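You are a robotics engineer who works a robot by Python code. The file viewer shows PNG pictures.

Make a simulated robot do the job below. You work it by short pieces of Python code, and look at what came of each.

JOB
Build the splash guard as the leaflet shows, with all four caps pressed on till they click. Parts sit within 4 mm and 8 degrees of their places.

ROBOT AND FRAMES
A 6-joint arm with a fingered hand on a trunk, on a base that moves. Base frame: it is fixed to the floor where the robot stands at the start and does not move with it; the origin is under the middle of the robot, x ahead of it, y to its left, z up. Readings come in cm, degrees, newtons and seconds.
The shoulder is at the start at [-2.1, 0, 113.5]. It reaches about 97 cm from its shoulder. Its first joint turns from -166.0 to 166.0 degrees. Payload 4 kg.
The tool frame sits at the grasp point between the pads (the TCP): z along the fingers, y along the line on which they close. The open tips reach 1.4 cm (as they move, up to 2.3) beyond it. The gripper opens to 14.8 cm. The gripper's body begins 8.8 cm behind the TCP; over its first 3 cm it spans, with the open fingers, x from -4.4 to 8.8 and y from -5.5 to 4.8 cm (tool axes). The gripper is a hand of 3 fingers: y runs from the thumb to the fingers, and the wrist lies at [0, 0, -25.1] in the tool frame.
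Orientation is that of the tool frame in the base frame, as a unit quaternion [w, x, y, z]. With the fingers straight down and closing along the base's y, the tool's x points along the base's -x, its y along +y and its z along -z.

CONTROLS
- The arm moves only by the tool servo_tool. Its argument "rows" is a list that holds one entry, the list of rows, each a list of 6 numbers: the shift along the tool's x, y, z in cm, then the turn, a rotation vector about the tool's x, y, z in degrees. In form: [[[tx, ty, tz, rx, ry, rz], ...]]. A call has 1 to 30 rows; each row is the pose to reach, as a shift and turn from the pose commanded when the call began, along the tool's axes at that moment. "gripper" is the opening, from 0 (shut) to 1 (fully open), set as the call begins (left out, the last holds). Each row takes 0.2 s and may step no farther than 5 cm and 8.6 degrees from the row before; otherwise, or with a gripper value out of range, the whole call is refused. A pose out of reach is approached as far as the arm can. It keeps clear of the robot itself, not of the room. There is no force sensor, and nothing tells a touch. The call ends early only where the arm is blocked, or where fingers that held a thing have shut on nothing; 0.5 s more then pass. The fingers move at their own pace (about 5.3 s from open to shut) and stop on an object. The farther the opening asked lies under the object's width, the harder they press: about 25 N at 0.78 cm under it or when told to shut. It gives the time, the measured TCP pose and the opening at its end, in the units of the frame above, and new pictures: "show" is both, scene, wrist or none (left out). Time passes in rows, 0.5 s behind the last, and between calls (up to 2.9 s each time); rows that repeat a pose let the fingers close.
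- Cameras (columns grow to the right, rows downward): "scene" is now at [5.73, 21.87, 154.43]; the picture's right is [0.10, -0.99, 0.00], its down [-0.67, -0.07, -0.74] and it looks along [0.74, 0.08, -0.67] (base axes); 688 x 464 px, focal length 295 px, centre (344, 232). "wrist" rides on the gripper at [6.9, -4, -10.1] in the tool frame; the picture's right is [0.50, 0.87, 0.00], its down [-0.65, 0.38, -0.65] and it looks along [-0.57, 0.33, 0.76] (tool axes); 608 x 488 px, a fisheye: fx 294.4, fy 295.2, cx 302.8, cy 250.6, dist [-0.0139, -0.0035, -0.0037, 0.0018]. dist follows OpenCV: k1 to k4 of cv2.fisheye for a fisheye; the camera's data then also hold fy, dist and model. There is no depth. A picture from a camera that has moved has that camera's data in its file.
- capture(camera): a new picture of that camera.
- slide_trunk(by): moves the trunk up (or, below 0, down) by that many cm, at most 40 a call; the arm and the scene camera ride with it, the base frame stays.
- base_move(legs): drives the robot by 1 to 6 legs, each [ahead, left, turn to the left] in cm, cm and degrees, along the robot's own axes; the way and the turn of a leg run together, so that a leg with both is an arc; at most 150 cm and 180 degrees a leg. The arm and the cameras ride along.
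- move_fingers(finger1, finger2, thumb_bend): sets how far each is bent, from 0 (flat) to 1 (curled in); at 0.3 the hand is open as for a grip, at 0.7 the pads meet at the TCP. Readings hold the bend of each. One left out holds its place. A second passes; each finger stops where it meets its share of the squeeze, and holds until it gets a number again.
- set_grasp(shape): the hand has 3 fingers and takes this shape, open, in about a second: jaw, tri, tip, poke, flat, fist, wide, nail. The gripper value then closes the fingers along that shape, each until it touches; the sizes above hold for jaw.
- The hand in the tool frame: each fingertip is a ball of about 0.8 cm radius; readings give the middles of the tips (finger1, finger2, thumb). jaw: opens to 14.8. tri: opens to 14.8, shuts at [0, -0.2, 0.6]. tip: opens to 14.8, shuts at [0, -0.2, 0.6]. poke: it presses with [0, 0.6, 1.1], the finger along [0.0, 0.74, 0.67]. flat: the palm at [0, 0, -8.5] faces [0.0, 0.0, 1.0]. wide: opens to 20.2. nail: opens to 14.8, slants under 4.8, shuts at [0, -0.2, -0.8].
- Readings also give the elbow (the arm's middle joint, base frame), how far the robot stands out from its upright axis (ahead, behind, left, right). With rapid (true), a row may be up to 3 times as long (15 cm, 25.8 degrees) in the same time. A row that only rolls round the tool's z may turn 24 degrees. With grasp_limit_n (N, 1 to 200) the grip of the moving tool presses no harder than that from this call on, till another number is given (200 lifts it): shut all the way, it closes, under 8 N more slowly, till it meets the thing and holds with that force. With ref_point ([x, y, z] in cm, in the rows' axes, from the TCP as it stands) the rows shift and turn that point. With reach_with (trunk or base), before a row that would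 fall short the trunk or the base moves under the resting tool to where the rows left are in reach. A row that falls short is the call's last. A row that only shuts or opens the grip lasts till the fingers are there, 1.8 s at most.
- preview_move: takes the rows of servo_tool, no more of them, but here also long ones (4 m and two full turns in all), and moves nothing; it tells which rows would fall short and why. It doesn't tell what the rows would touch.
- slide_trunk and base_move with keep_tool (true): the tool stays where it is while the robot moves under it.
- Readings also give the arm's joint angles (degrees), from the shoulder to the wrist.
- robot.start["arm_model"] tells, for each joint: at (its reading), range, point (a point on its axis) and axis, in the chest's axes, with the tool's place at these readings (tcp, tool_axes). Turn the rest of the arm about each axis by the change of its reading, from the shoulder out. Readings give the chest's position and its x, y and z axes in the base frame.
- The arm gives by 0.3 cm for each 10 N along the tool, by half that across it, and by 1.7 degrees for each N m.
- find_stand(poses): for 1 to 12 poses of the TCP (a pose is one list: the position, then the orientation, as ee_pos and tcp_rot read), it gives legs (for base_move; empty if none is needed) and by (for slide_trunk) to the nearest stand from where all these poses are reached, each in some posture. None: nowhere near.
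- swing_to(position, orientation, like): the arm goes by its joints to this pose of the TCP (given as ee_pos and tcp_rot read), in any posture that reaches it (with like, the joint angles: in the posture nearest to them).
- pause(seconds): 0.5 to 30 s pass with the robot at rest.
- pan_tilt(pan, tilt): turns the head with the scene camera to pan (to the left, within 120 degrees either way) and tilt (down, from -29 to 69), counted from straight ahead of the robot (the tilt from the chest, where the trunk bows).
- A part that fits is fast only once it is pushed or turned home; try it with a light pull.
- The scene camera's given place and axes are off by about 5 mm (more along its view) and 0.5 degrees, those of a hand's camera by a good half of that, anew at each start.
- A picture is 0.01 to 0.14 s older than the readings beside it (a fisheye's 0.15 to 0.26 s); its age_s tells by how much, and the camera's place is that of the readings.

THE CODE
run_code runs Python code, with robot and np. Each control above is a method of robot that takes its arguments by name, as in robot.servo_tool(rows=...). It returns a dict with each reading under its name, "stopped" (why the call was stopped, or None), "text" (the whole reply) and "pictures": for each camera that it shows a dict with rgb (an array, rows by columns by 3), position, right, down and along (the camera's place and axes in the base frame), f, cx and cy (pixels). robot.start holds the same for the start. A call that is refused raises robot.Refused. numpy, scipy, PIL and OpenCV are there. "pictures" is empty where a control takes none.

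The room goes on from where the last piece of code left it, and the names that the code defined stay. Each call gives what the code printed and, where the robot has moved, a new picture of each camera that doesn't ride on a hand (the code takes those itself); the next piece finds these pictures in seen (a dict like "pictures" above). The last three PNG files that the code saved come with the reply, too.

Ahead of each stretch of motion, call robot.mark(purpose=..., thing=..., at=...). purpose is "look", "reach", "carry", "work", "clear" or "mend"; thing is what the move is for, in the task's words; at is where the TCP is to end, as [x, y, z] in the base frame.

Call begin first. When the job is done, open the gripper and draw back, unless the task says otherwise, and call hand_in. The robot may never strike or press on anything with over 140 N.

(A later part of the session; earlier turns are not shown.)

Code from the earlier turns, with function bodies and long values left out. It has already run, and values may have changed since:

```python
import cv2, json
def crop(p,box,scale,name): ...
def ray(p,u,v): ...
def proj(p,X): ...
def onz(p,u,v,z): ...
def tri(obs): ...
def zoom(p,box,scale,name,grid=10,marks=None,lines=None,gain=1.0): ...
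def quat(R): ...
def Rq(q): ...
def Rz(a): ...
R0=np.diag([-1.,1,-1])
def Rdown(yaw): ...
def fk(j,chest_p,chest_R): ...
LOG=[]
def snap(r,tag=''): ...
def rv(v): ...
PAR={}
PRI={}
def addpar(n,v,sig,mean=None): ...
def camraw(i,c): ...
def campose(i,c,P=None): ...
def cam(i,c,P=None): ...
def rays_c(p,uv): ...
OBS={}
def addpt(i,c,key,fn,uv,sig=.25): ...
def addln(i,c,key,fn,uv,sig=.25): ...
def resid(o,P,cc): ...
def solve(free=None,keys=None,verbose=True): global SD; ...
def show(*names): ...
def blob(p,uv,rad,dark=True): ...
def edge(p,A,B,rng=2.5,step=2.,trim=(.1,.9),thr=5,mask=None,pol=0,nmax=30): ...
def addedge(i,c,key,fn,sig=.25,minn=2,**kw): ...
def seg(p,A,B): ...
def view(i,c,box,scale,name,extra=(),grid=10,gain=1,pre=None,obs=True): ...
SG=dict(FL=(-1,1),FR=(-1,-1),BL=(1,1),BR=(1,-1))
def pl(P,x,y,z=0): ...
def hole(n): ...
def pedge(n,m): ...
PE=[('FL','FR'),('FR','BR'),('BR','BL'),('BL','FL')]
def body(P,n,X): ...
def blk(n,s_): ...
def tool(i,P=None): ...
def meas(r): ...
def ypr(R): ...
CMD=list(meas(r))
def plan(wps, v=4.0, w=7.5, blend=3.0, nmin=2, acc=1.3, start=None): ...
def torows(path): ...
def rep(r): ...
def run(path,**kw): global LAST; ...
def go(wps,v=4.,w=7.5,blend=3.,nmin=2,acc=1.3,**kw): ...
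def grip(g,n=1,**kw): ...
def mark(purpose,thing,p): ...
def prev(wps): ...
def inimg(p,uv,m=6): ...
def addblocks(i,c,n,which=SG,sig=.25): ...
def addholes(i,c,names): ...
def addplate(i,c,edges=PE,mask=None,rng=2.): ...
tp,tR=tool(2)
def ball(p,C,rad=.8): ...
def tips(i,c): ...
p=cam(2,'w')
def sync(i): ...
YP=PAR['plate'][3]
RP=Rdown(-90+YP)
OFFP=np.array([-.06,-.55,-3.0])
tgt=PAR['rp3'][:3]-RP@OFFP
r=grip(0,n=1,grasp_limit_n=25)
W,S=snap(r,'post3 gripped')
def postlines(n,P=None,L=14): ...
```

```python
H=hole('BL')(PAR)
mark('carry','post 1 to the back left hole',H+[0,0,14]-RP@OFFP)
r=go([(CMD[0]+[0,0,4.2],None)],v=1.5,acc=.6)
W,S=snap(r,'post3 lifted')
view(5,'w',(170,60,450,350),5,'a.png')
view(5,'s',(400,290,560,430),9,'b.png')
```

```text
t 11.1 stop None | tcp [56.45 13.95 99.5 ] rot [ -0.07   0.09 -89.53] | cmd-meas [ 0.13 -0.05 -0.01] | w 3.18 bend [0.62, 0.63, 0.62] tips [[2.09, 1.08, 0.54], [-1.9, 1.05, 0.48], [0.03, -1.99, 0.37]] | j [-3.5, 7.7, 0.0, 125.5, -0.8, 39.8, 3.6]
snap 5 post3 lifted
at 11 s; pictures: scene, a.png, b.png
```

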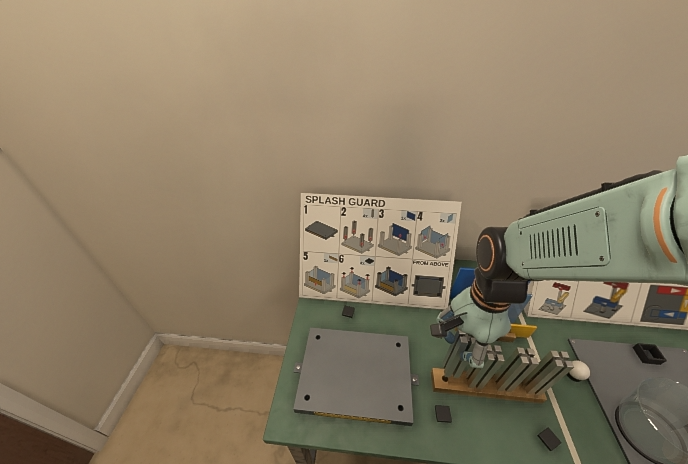

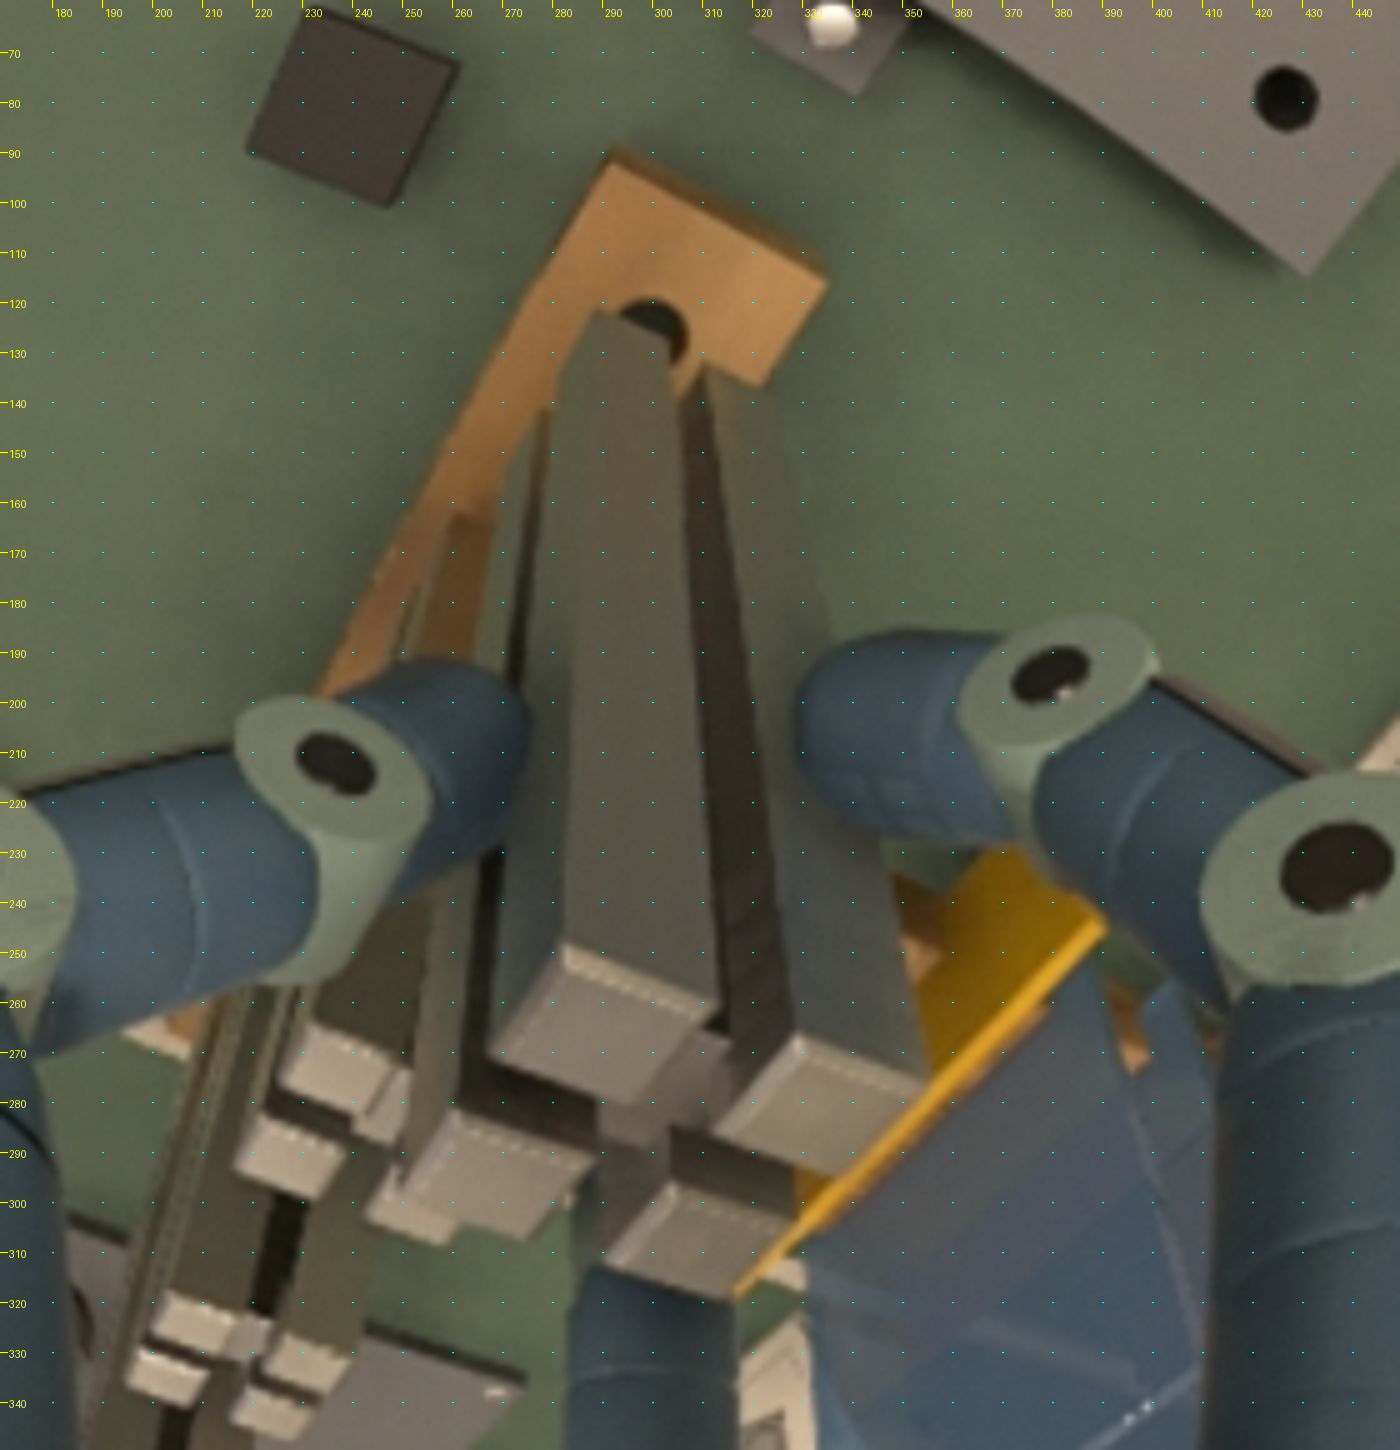

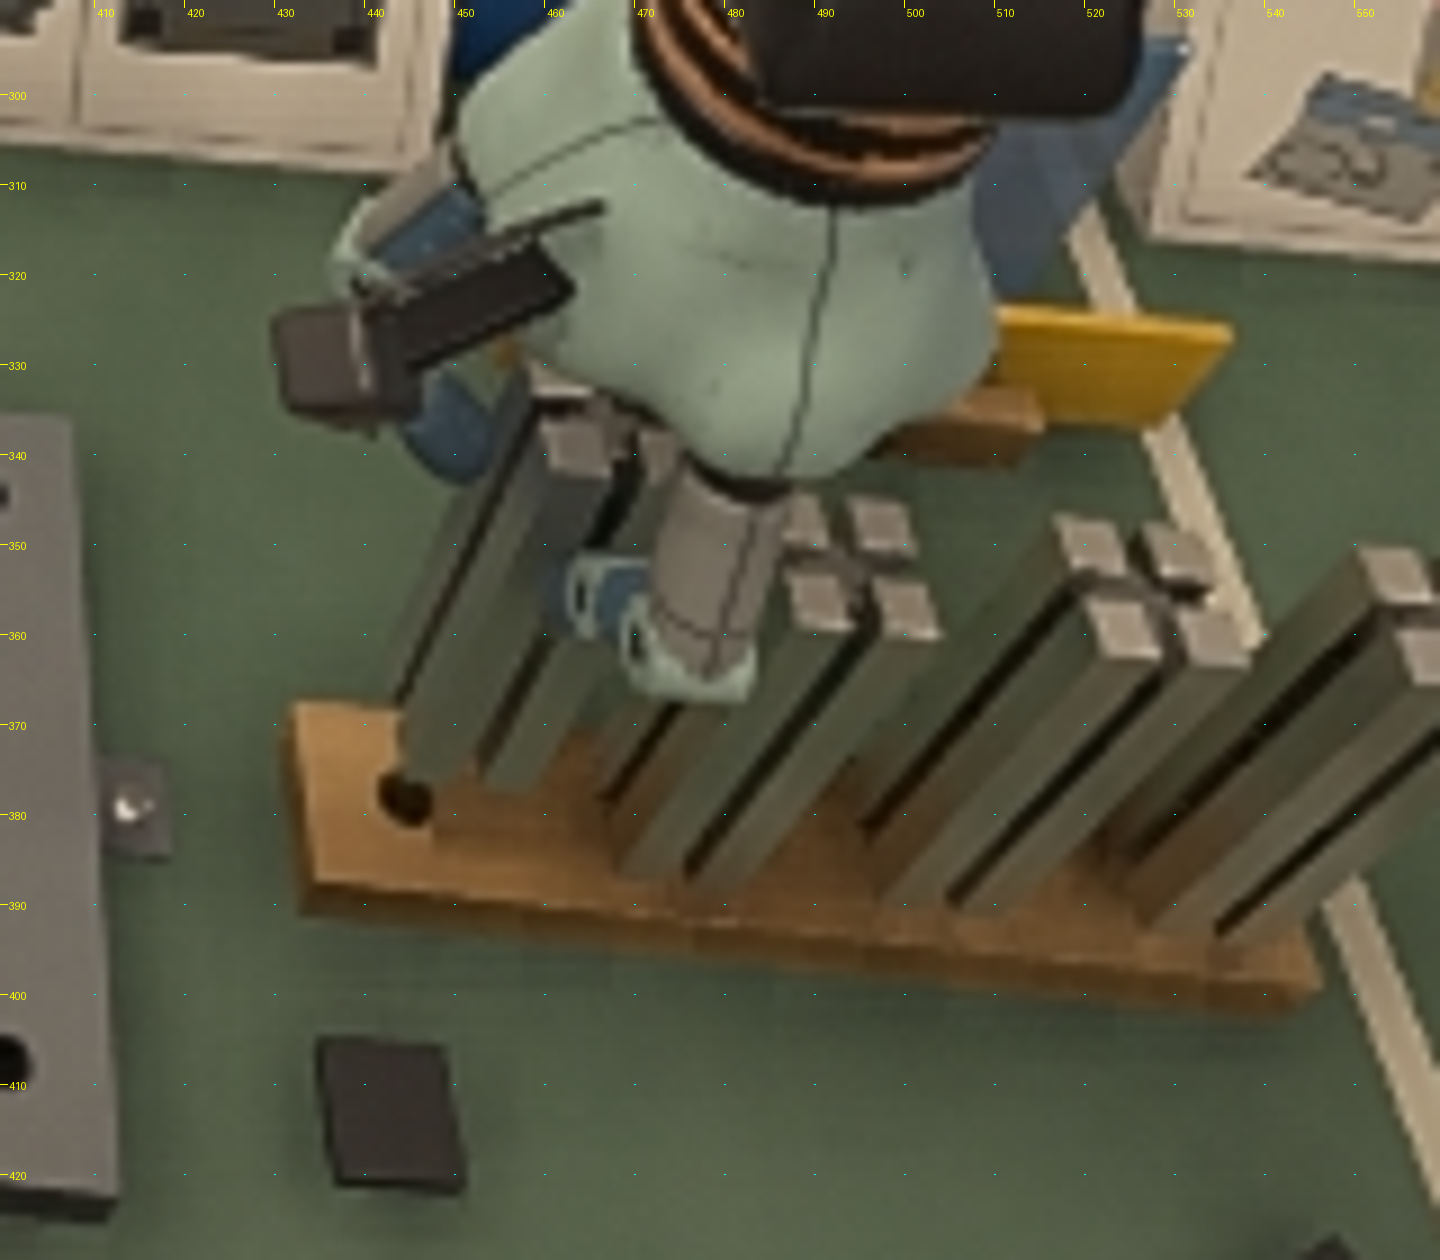

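```python
import itertools
def hitbox(o,X,lo,hi,eps=.02):
    d=X-o; d=np.where(np.abs(d)<1e-9,1e-9,d); t1=(lo+eps-o)/d; t2=(hi-eps-o)/d
    tn=np.minimum(t1,t2).max(1); tf=np.maximum(t1,t2).min(1); return (tn<tf)&(tn<1)&(tf>0)
def handballs(i,c):
    tp,tR=tool(i); B=[]
    for f,a in zip(LOG[i]['r']['fingertips'],(30,150,270)):
        u=np.array([np.cos(np.radians(a)),np.sin(np.radians(a)),0]); rt=np.array(f)@u; z=np.array([0,0,1.])
        J=[u*rt+z*f[2],u*(1.7+.78*rt)-1.6*z,u*(4.9+.25*rt)-4.5*z,u*3.9-8.5*z]; rad=[1.05,1.25,1.5,1.5]
        for k in range(3):
            for t in np.linspace(0,1,5): B.append((J[k]*(1-t)+J[k+1]*t+[-.06,-.1,0],rad[k]*(1-t)+rad[k+1]*t))
    if c=='s': B+=[((0,0,-12),5.7),((0,0,-17),4.5),((0,0,-22),4.8),((0,0,-27),5),((7,-4,-11),2.2),((5.5,-3,-12),1.8)]
    else: B+=[((0,0,-12.3),4.6)]
    return [(tp+tR@np.array(C,float),r_) for C,r_ in B]
SHAPE={}
def postboxes(P):
    h,g=P['postd'];L=P['postL'][0];k=P['postL'][1]
    return [(np.array([min(a*g,a*h),min(b*g,b*h),-L]),np.array([max(a*g,a*h),max(b*g,b*h),0])) for a,b in SG.values()]+[(np.array([-k,-k,-L]),np.array([k,k,-.1]))]
addpar('postL',[14,.6],[.2,.1])
def bframe(P,n): q=P[n]; return q[:3],rv([q[3],q[4],0])@Rz(q[5])
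def visible(i,c,X,bodies):
    o=campose(i,c)[0]; ok=np.ones(len(X),bool)
    for n in bodies:
        t,R=bframe(PAR,n)
        for lo,hi in SHAPE[n](PAR): ok&=~hitbox((o-t)@R,(X-t)@R,lo,hi)
    d=X-o; D=np.linalg.norm(d,axis=1); d=d/D[:,None]
    for C,r_ in handballs(i,c):
        s_=np.clip(d@(C-o),0,D); ok&=np.linalg.norm(o+d*s_[:,None]-C,axis=1)>r_
    return ok
BE=[(a,b) for a in itertools.product((0,1),repeat=3) for b in itertools.product((0,1),repeat=3) if a<b and sum(x!=y for x,y in zip(a,b))==1]
def bedge(n,k,e):
    def f(P):
        lh=SHAPE[n](P)[k]; return body(P,n,[[lh[v[j]][j] for j in range(3)] for v in e])
    return f
def visedge(i,c,key,fn,bodies,rng,thr,sig,endpx=2.5,minn=2,nmax=16,pol=0):
    p=cam(i,c); A,B=fn(PAR); OBS.pop((i,c,key),None)
    Lp=np.linalg.norm(np.diff(proj(p,[A,B]),axis=0))
    if Lp<2*endpx+2: return 0
    ts=np.linspace(0,1,max(8,int(Lp*2))); X=A+ts[:,None]*(B-A); vis=visible(i,c,X,bodies)
    if not vis.any(): return 0
    uv=np.round(proj(p,X)).astype(int); mask=np.zeros(p['rgb'].shape[:2],np.uint8)
    for q in uv[~vis]: cv2.circle(mask,(int(q[0]),int(q[1])),2,1,-1)
    if c=='w': mask|=WM
    e=edge(p,A,B,rng=rng,step=2,trim=(endpx/Lp,1-endpx/Lp),thr=thr,mask=mask,nmax=nmax,pol=pol)
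    if len(e)>=minn: addln(i,c,key,fn,e,sig)
    return len(e)
yy,xx=np.mgrid[:488,:608]; WM=((np.hypot(xx-303,yy-250)>308)|(yy>395)).astype(np.uint8)
def addbody(i,c,n,others=(),rng=2,thr=2.5,sig=.3,boxes=None,sep=2.2):
    p=cam(i,c); nb=len(SHAPE[n](PAR)); t,R=bframe(PAR,n); o=(p['position']-t)@R; cand=[]
    for k in (range(nb) if boxes is None else boxes):
        lo,hi=SHAPE[n](PAR)[k]
        for j,e in enumerate(BE):
            key='%s_%d_%d'%(n,k,j); OBS.pop((i,c,key),None)
            if not any((o[a]>hi[a]) if e[0][a] else (o[a]<lo[a]) for a in range(3) if e[0][a]==e[1][a]): continue
            visedge(i,c,key,bedge(n,k,e),[n]+list(others),rng,thr,sig)
def keysof(i=None,pre=None): return [k for k in OBS if (i is None or k[0] in np.atleast_1d(i)) and (pre is None or k[2].startswith(pre))]
def prune(keys,lim=.9):
    cc={};n=0
    for k in keys:
        if OBS[k]['kind']=='l' and np.sqrt(np.mean(resid(OBS[k],PAR,cc)**2))>lim: OBS.pop(k); n+=1
    return n
def fitbody(i,n,cs='ws',others=(),pts=None,rngs=(3,2,1.5),boxes=None,free=(),thr=2.5):
    if pts:
        for j,(c,X,uv) in enumerate(pts): addpt(i,c,'%s_t%d'%(n,j),lambda P,X=X:body(P,n,X),uv,.7)
        solve([n],keysof(i,n+'_t'))
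        for k in keysof(i,n+'_t'): OBS.pop(k)
    for g in rngs:
        for c in cs: addbody(i,c,n,others,rng=g if c=='w' else min(g,1.),boxes=boxes,thr=thr,sig=.3 if c=='w' else .4)
        solve([n]+list(free),keysof(i,n+'_'),verbose=False)
    print('pruned',prune(keysof(i,n+'_')),'of',len(keysof(i,n+'_'))); solve([n]+list(free),keysof(i,n+'_')); show(n,*free)
def inhand(i,n):
    tp,tR=tool(i); t,R=bframe(PAR,n); return tR.T@(t-tp),tR.T@R
def setbody(n,t,R,shape):
    e=ypr(R@R0); addpar(n,[*t,*e],[1,1,1,5,5,10]); SHAPE[n]=shape
def locplate(i,bodies=(),cs='ws',rng=2.5):
    for c in cs:
        p=cam(i,c)
        hs=[]
        for n in SG:
            X=hole(n)(PAR)+1.25*np.array([[np.cos(a),np.sin(a),0] for a in np.arange(0,6.2,.5)])
            if visible(i,c,X,bodies).all() and inimg(p,proj(p,hole(n)(PAR))): hs.append(n)
        addholes(i,c,hs)
        for e in PE:
            if e==('FL','FR') and (p['position'][0]<46): continue
            visedge(i,c,'pe'+e[0]+e[1],pedge(*e),bodies,rng,4,.25,endpx=5,minn=4)
for k in range(4): SHAPE['rp%d'%k]=postboxes
RK=['rp0','rp1','rp2']
setbody('p4',PAR['rp3'][:3],np.eye(3),postboxes); setbody('p5',PAR['rp3'][:3]+[0,0,4.2],np.eye(3),postboxes)
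for i in(4,5): locplate(i,RK+['p%d'%i])
for i in (4,5): solve(['vw%d'%i,'vs%d'%i],keysof(i)); show('vw%d'%i,'vs%d'%i)
h=1.46
fitbody(4,'p4',others=RK,cs='w',boxes=range(4),pts=[('w',[-h,h,0],(276.5,244.5)),('w',[h,h,0],(350,274)),('w',[-h,-h,0],(244,295)),('w',[-h,h,-14],(290,121)),('w',[h,h,-14],(325,138.5))])
fitbody(5,'p5',others=RK,boxes=range(4),pts=[('w',[-h,h,0],(282.5,248.5)),('w',[h,h,0],(355,277.5)),('w',[-h,-h,0],(249,298)),('w',[-h,h,-14],(288.5,121)),('w',[h,h,-14],(322.5,138))],free=['postd'])
for i in(4,5):
    t,R=inhand(i,'p%d'%i); print(t,t+R@[0,0,-14],body(PAR,'p%d'%i,[0,0,-14]))
view(5,'w',(200,60,450,350),5,'a.png'); view(5,'s',(400,290,560,430),9,'b.png')
```

```text
hole BR [-1.74  0.5 ]
hole FL [ 0.03 -0.09]
hole FR [0.11 0.  ]
hole BL [ 0.03 -0.15]
hole BR [ 0.02 -0.07]
hole BR [1.24 0.28]
hole FL [ 0.01 -0.12]
hole FR [ 0.1  -0.04]
hole BL [ 0.04 -0.18]
hole BR [ 0.02 -0.1 ]
rms px 0.123 median 0.078 n 84
vw4 [ 0.05  0.1   0.02  0.08 -0.05 -0.01] +- [0.03 0.03 0.04 0.07 0.07 0.06]
vs4 [-0.    0.   -0.    0.01  0.01  0.01] +- [0.04 0.05 0.04 0.04 0.04 0.05]
rms px 0.112 median 0.085 n 87
vw5 [-0.05 -0.01 -0.04 -0.04  0.08 -0.03] +- [0.03 0.03 0.05 0.06 0.06 0.06]
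vs5 [-0.    0.   -0.    0.    0.01  0.01] +- [0.04 0.05 0.04 0.04 0.04 0.05]
rms px 0.192 median 0.071 n 15
pruned 7 of 21
rms px 0.405 median 0.21 n 169
p4 [56.24 13.92 98.48 -0.31  0.47  1.74] +- [0.01 0.01 0.01 0.04 0.03 0.11]
rms px 0.22 median 0.166 n 15
pruned 1 of 34
rms px 0.264 median 0.142 n 311
p5 [ 56.51  13.59 102.66   0.17   1.93   1.53] +- [0.02 0.03 0.03 0.07 0.04 0.09]
postd [1.5  0.31] +- [0.01 0.  ]
[-0.03 -0.34 -3.23] [-0.13 -0.43 10.77] [56.13 13.84 84.48]
[-0.24 -0.   -3.05] [-0.21 -0.46 10.94] [56.04 13.63 88.67]
at 11 s; pictures: a.png, b.png
```

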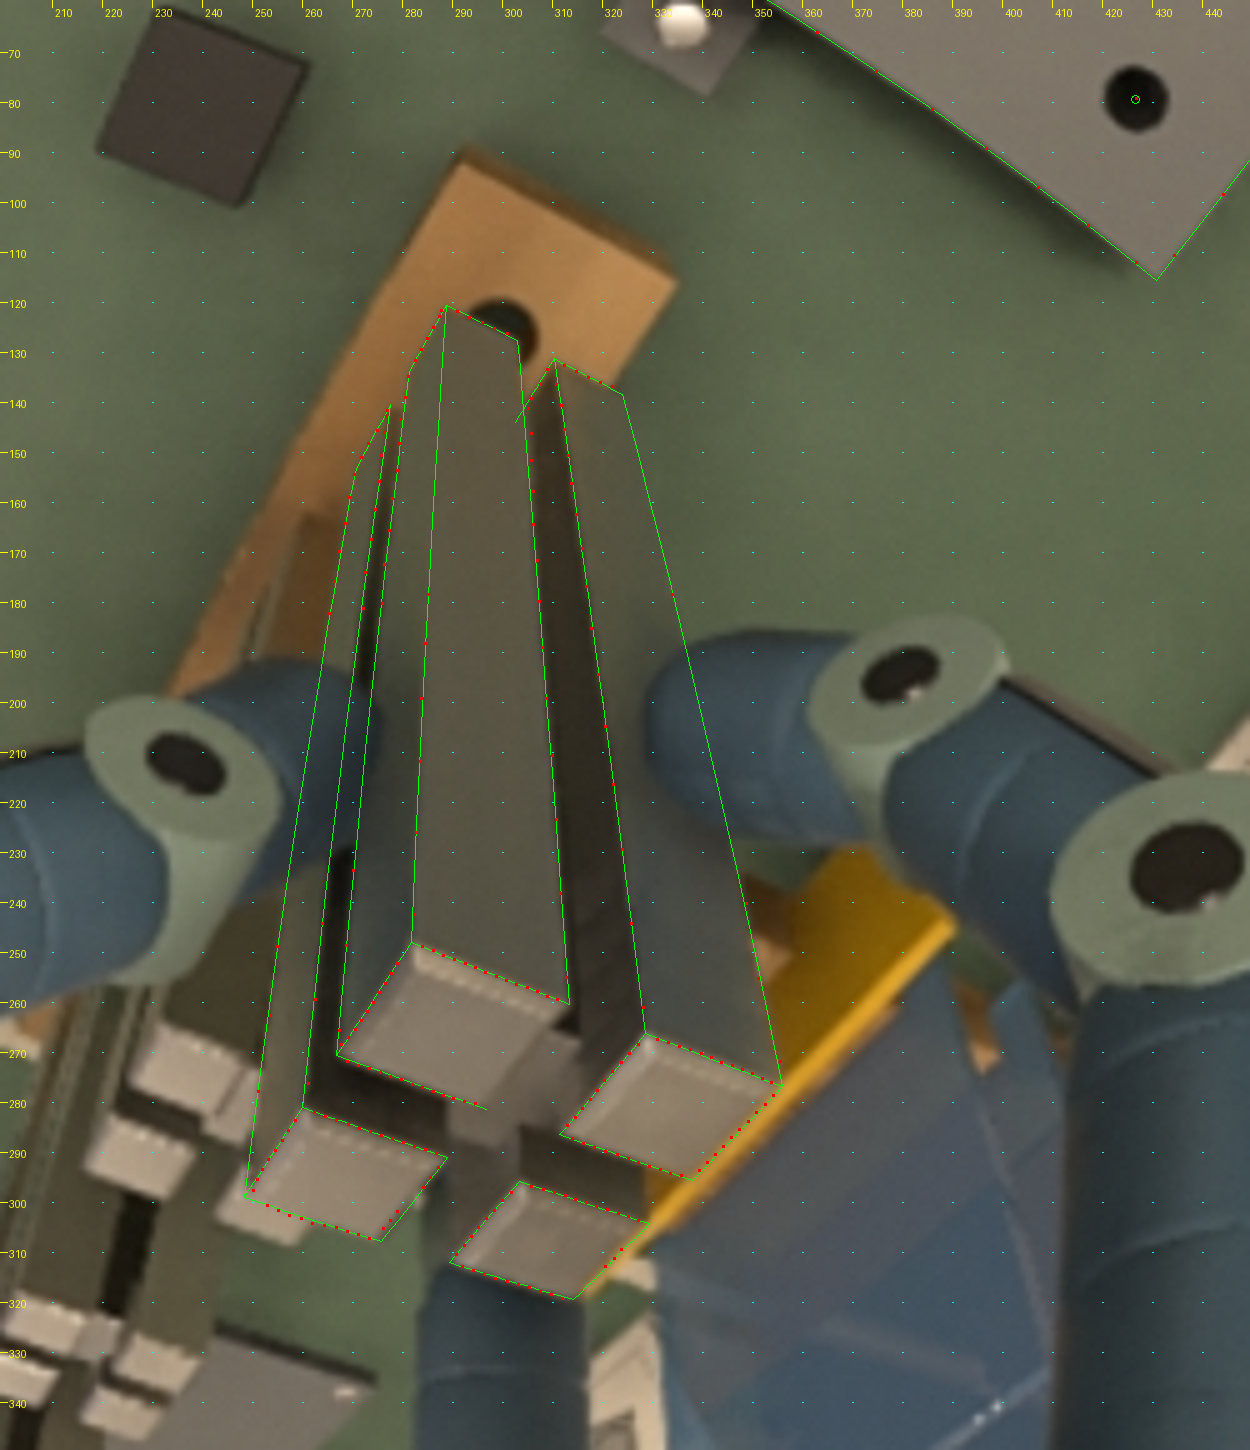

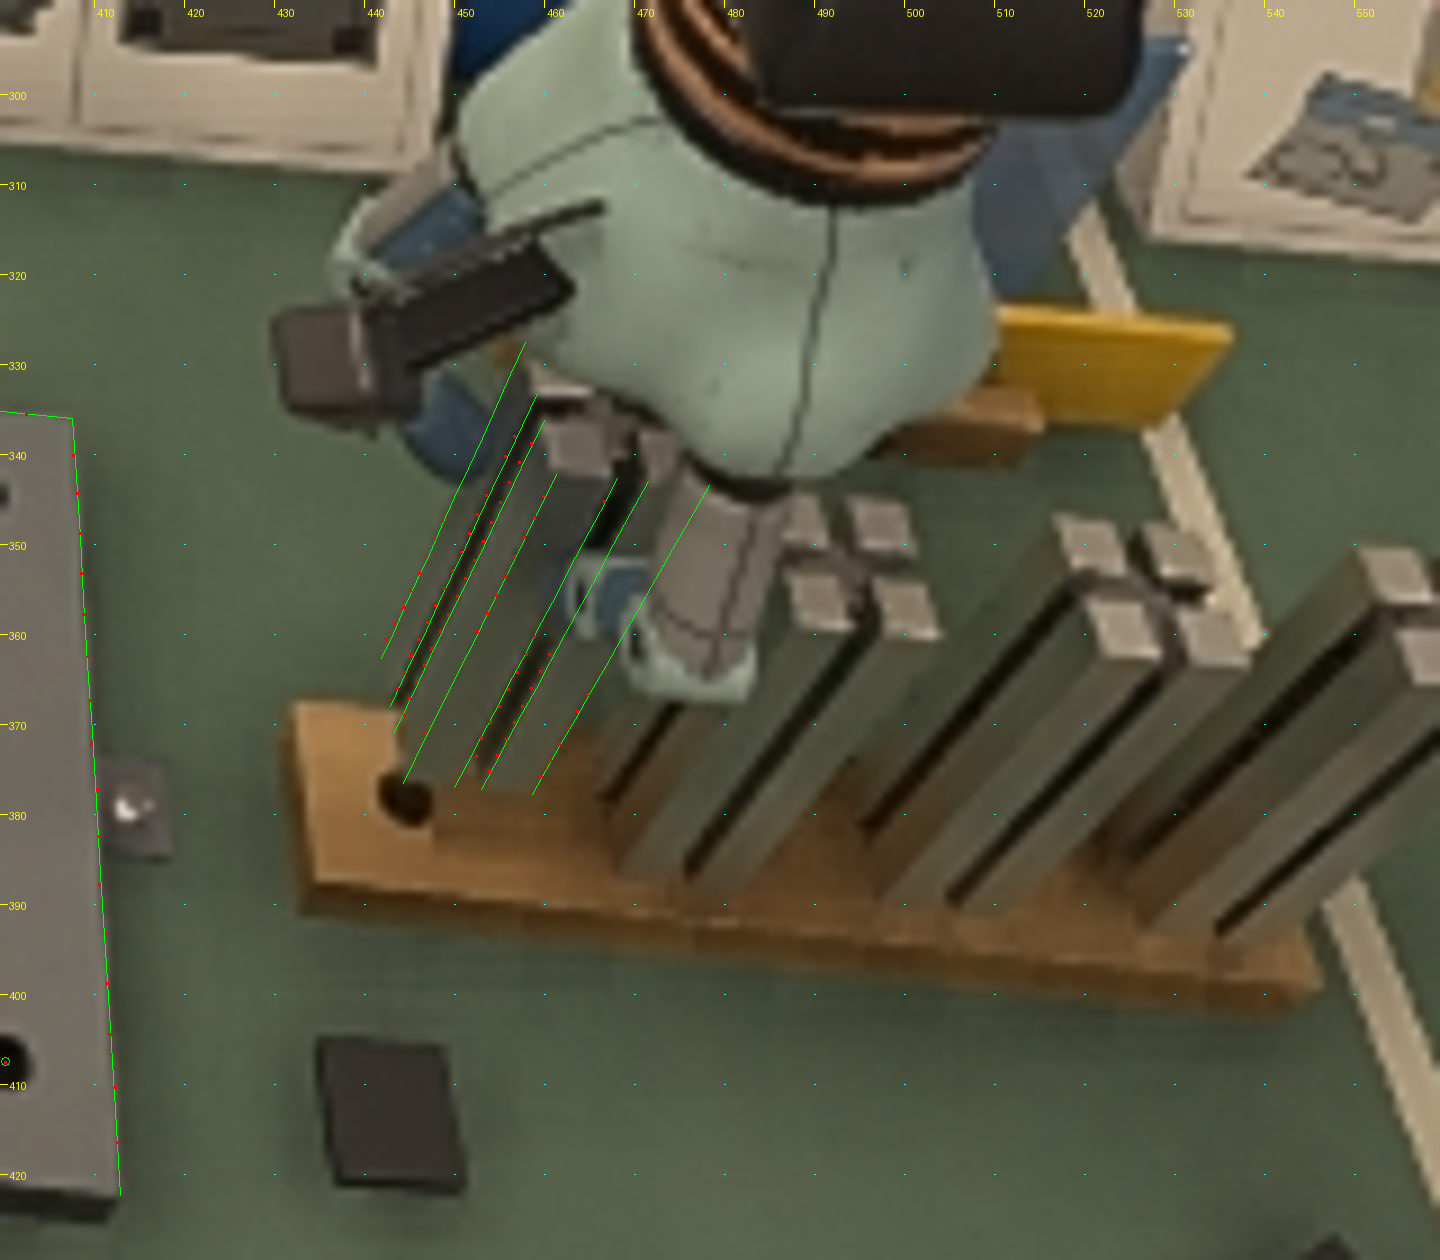

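```python
PAR['postd']=np.array([1.5,.31]); PRI['postd']=(PAR['postd'].copy(),np.array([.001,.001]))
def toolfor(ih,T,Rb): tR=Rb@ih[1].T; return np.array(T)-tR@ih[0],tR
def bodyat(i,ih): tp,tR=tool(i); return tp+tR@ih[0],tR@ih[1]
ih=inhand(5,'p5'); sync(5)
H=hole('BL')(PAR)
r=go([toolfor(ih,H+[0,-3,14+4.2],Rz(YP)),toolfor(ih,H+[0,0,14+2.6],Rz(YP))])
W,S=snap(r,'post1 over BL'); i=len(LOG)-1
def measpost(i,ih,others,hn):
    n='p%d'%i; campose(i,'w'); campose(i,'s'); setbody(n,*bodyat(i,ih),postboxes)
    locplate(i,others+[n],rng=3.5); solve(['vw%d'%i,'vs%d'%i],keysof(i)); show('vw%d'%i,'vs%d'%i)
    setbody(n,*bodyat(i,ih),postboxes)
    fitbody(i,n,others=others,boxes=range(4),rngs=(5,4,3,2,1.5))
    ih2=inhand(i,n); print('in hand top',ih2[0],'bottom',ih2[0]+ih2[1]@[0,0,-14],'| bottom-hole',body(PAR,n,[0,0,-14])-hole(hn)(PAR),'peg',body(PAR,n,[0,0,-15.5])-hole(hn)(PAR))
    u,v=proj(cam(i,'s'),body(PAR,n,[0,0,-8])).astype(int)
    view(i,'w',(150,20,470,350),4,'a.png'); view(i,'s',(u-50,v-50,u+50,v+45),9,'b.png')
    return ih2
ih=measpost(i,ih,RK,'BL')
```

```text
t 13.8 stop None | tcp [62.74 44.47 97.69] rot [ -0.41  -1.91 -90.1 ] | cmd-meas [ 0.14 -0.11  0.17] | w 3.15 bend [0.62, 0.63, 0.62] tips [[1.98, 1.16, 0.5], [-1.9, 1.05, 0.48], [0.03, -1.99, 0.37]] | j [-38.2, 30.8, 0.0, 92.4, -7.6, 50.3, 42.7]
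snap 6 post1 over BL
hole FL [ 0.38 -1.86]
hole BR [ 0.23 -1.79]
hole FL [ 0.04 -0.09]
hole FR [ 0.15 -0.04]
hole BR [ 0.05 -0.08]
rms px 0.115 median 0.075 n 98
vw6 [ 0.03 -0.07  0.06 -0.19 -0.05 -0.02] +- [0.03 0.02 0.03 0.05 0.06 0.04]
vs6 [-0.    0.    0.    0.01  0.01  0.  ] +- [0.04 0.05 0.04 0.04 0.04 0.06]
pruned 2 of 29
rms px 0.312 median 0.179 n 252
p6 [ 62.67  44.24 100.86  -0.22   0.02   0.87] +- [0.01 0.01 0.01 0.05 0.04 0.1 ]
in hand top [-0.27  0.01 -3.03] bottom [-0.2  -0.45 10.96] | bottom-hole [-0.11  0.06  2.56] peg [-0.11  0.06  1.06]
at 14 s; pictures: scene, a.png, b.png
```

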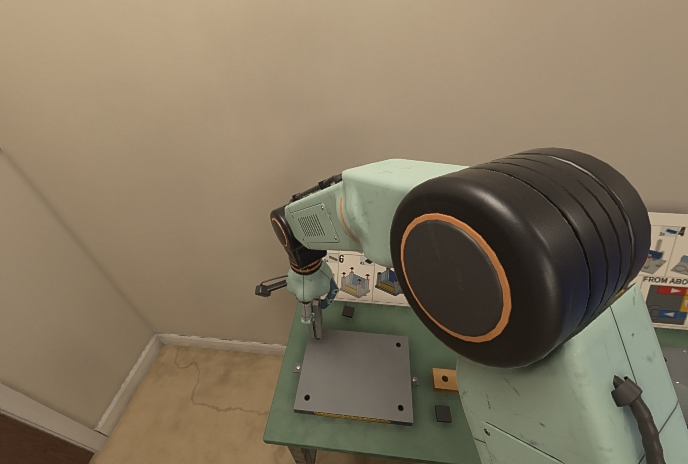

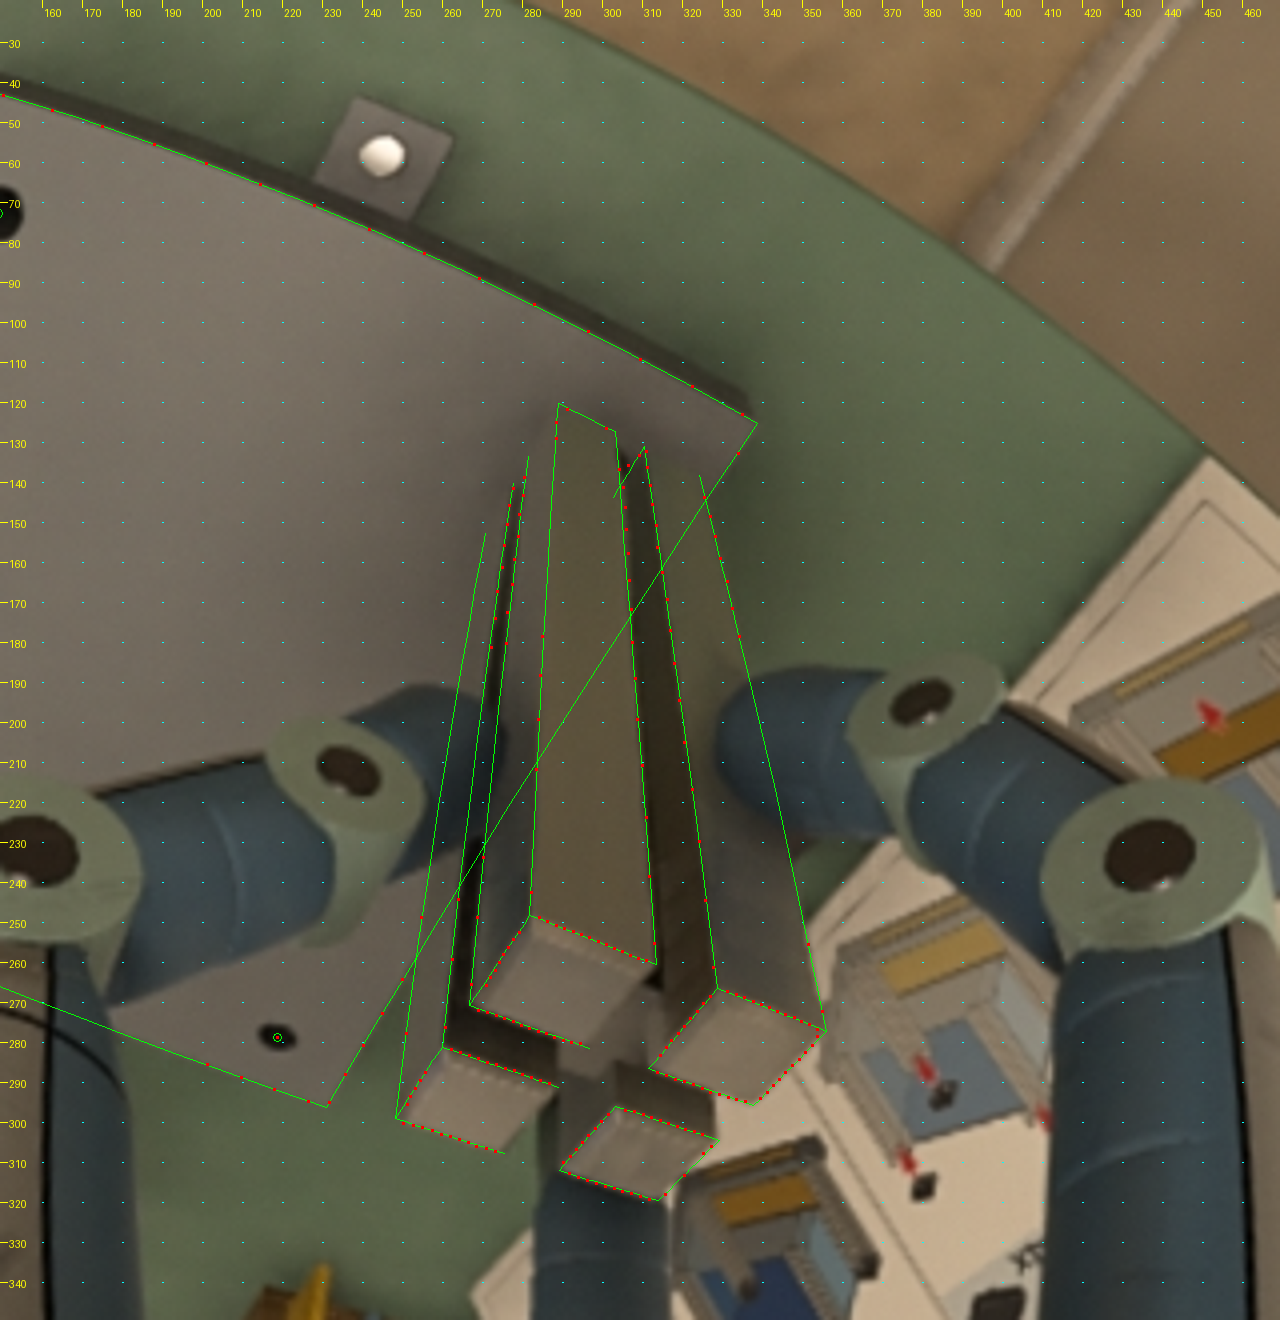

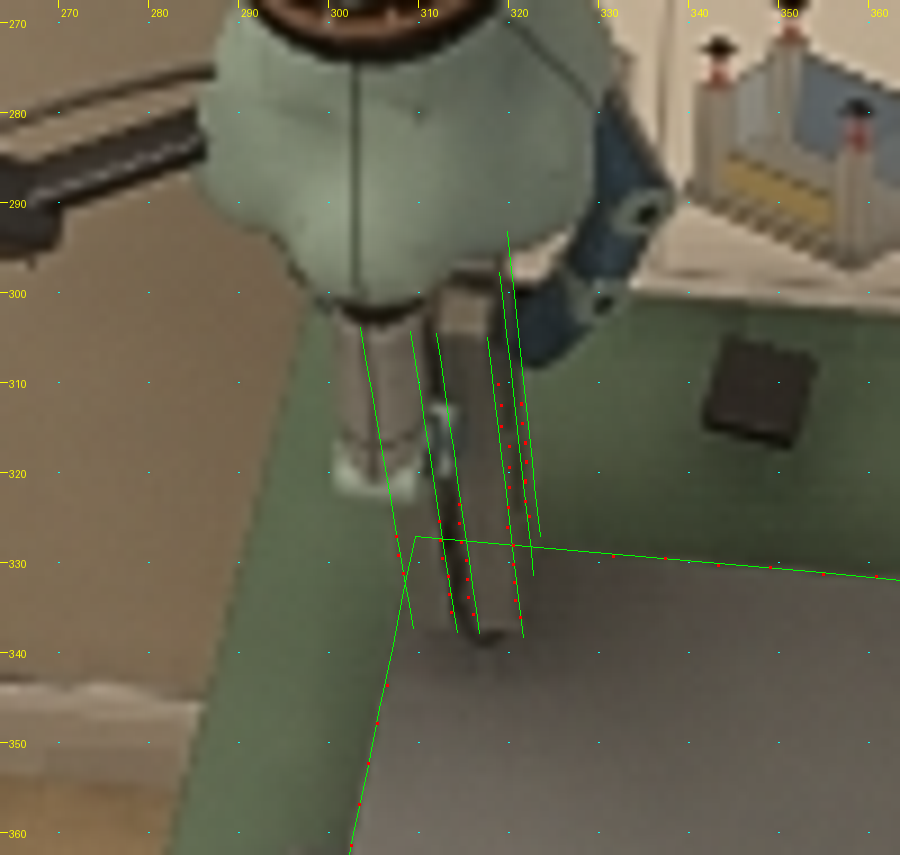

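```python
sync(i); H=hole('BL')(PAR)
r=go([toolfor(ih,H+[0,0,14+2.2],Rz(YP)),toolfor(ih,H+[0,0,14+.6],Rz(YP))],v=.45,acc=.3,blend=.2)
W,S=snap(r,'post1 pin in'); i=len(LOG)-1
ih=measpost(i,ih,RK,'BL')
```

```text
t 15.1 stop None | tcp [62.85 44.29 95.72] rot [ -0.06  -1.63 -90.58] | cmd-meas [0.01 0.09 0.15] | w 3.16 bend [0.62, 0.63, 0.62] tips [[1.98, 1.16, 0.5], [-1.9, 1.05, 0.48], [0.03, -1.99, 0.37]] | j [-37.5, 32.3, 0.0, 93.2, -7.2, 47.7, 42.5]
snap 7 post1 pin in
hole FL [ 0.64 -0.29]
hole BR [-0.23 -1.82]
hole FL [ 0.01 -0.08]
hole FR [ 0.09 -0.03]
hole BR [ 0.01 -0.06]
rms px 0.13 median 0.078 n 99
vw7 [ 0.03  0.08  0.2  -0.13 -0.05  0.05] +- [0.03 0.02 0.02 0.05 0.06 0.04]
vs7 [-0.    0.   -0.    0.01  0.   -0.  ] +- [0.04 0.05 0.04 0.04 0.04 0.06]
pruned 2 of 30
rms px 0.34 median 0.215 n 257
p7 [62.86 44.07 99.06  0.11  0.02  0.38] +- [0.01 0.01 0.01 0.05 0.03 0.1 ]
in hand top [-0.26 -0.   -3.02] bottom [-0.22 -0.42 10.97] | bottom-hole [ 0.08 -0.02  0.75] peg [ 0.08 -0.02 -0.75]
at 15 s; pictures: scene, a.png, b.png
```

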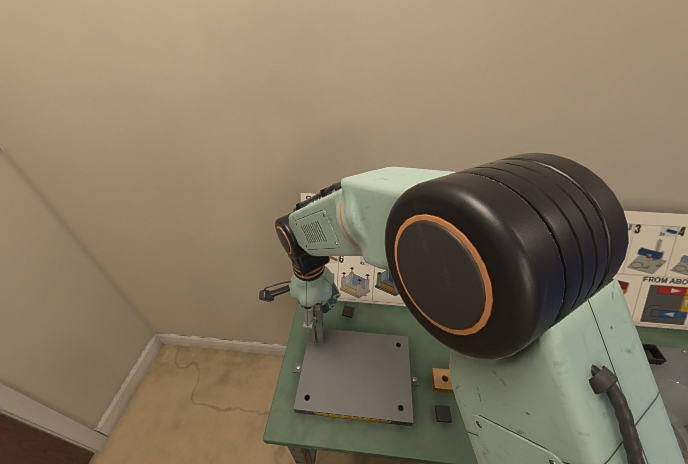

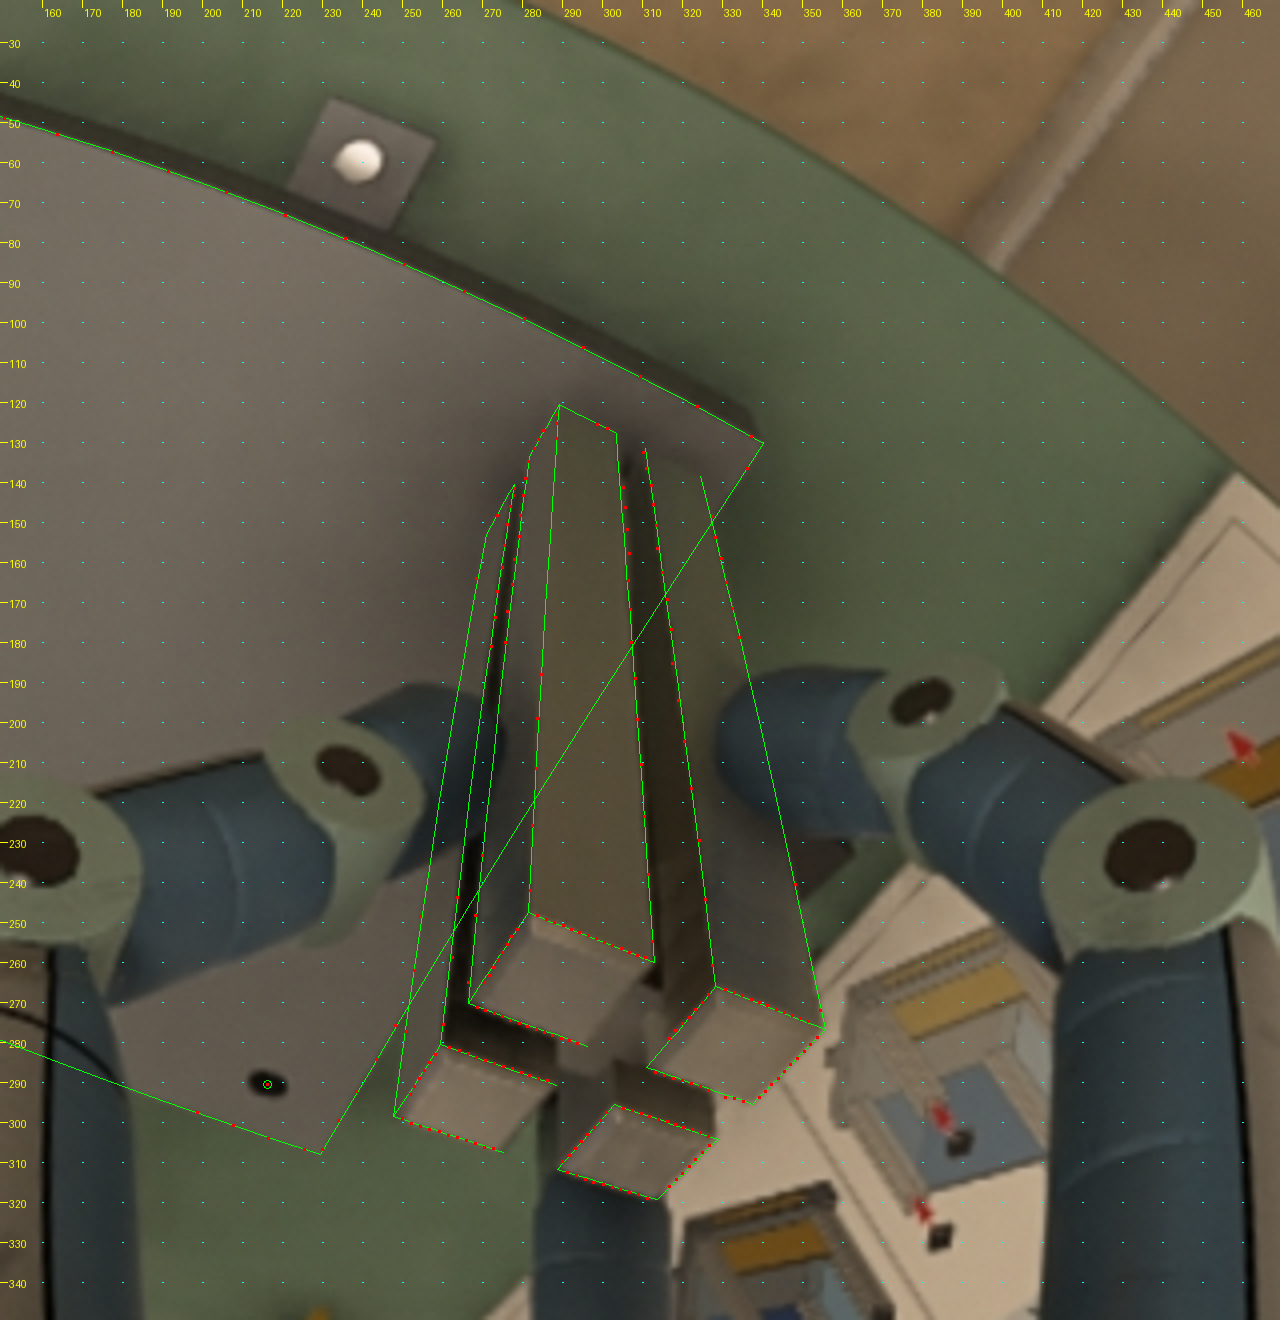

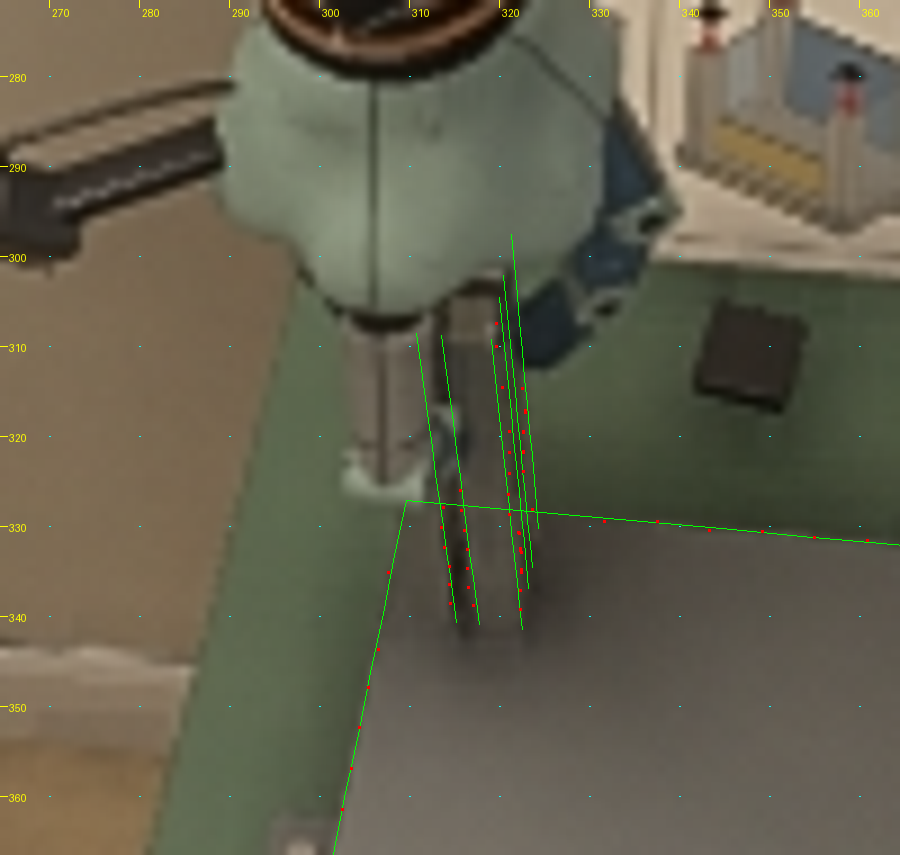

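```python
def snap(r,tag=''):
    sc=robot.capture(camera='scene')['pictures']['scene']; sc=robot.capture(camera='scene')['pictures']['scene']; w=robot.capture(camera='wrist')['pictures']['wrist']
    LOG.append(dict(w=w,s=sc,r={k:v for k,v in r.items() if k!='pictures'},tag=tag)); print('snap',len(LOG)-1,tag)
    return len(LOG)-1
mark('work','press post 1 home',CMD[0]-[0,0,.7])
r=go([(CMD[0]+[-.05,0,-1.2],None)],v=.35,acc=.3)
i=snap(r,'post1 pressed')
ih=measpost(i,ih,RK,'BL'); print(tool(i)[0],CMD[0])
```

```text
t 16.4 stop None | tcp [62.83 44.27 95.05] rot [  0.06  -1.97 -90.58] | cmd-meas [-0.02  0.1  -0.38] | w 3.18 bend [0.62, 0.63, 0.62] tips [[1.98, 1.16, 0.5], [-1.9, 1.05, 0.48], [0.03, -1.99, 0.37]] | j [-37.5, 33.0, 0.0, 93.5, -7.3, 46.5, 42.7]
snap 8 post1 pressed
hole FL [ 0.98 -0.74]
hole BR [ 0.63 -1.15]
hole FL [ 0.01 -0.16]
hole FR [ 0.15 -0.  ]
hole BR [ 0.04 -0.05]
rms px 0.123 median 0.077 n 97
vw8 [-0.02 -0.01  0.08 -0.12 -0.   -0.03] +- [0.03 0.02 0.02 0.05 0.06 0.04]
vs8 [-0.    0.    0.    0.01  0.    0.01] +- [0.04 0.05 0.04 0.04 0.04 0.06]
pruned 1 of 30
rms px 0.343 median 0.196 n 265
p8 [62.78 44.12 98.3  -0.01 -0.19  0.55] +- [0.01 0.01 0.01 0.05 0.04 0.1 ]
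in hand top [-0.23  0.02 -3.09] bottom [-0.28 -0.42 10.91] | bottom-hole [ 0.06 -0.01 -0.01] peg [ 0.07 -0.01 -1.51]
[62.87 44.35 95.22] [62.81 44.37 94.67]
at 16 s; pictures: scene, a.png, b.png
```

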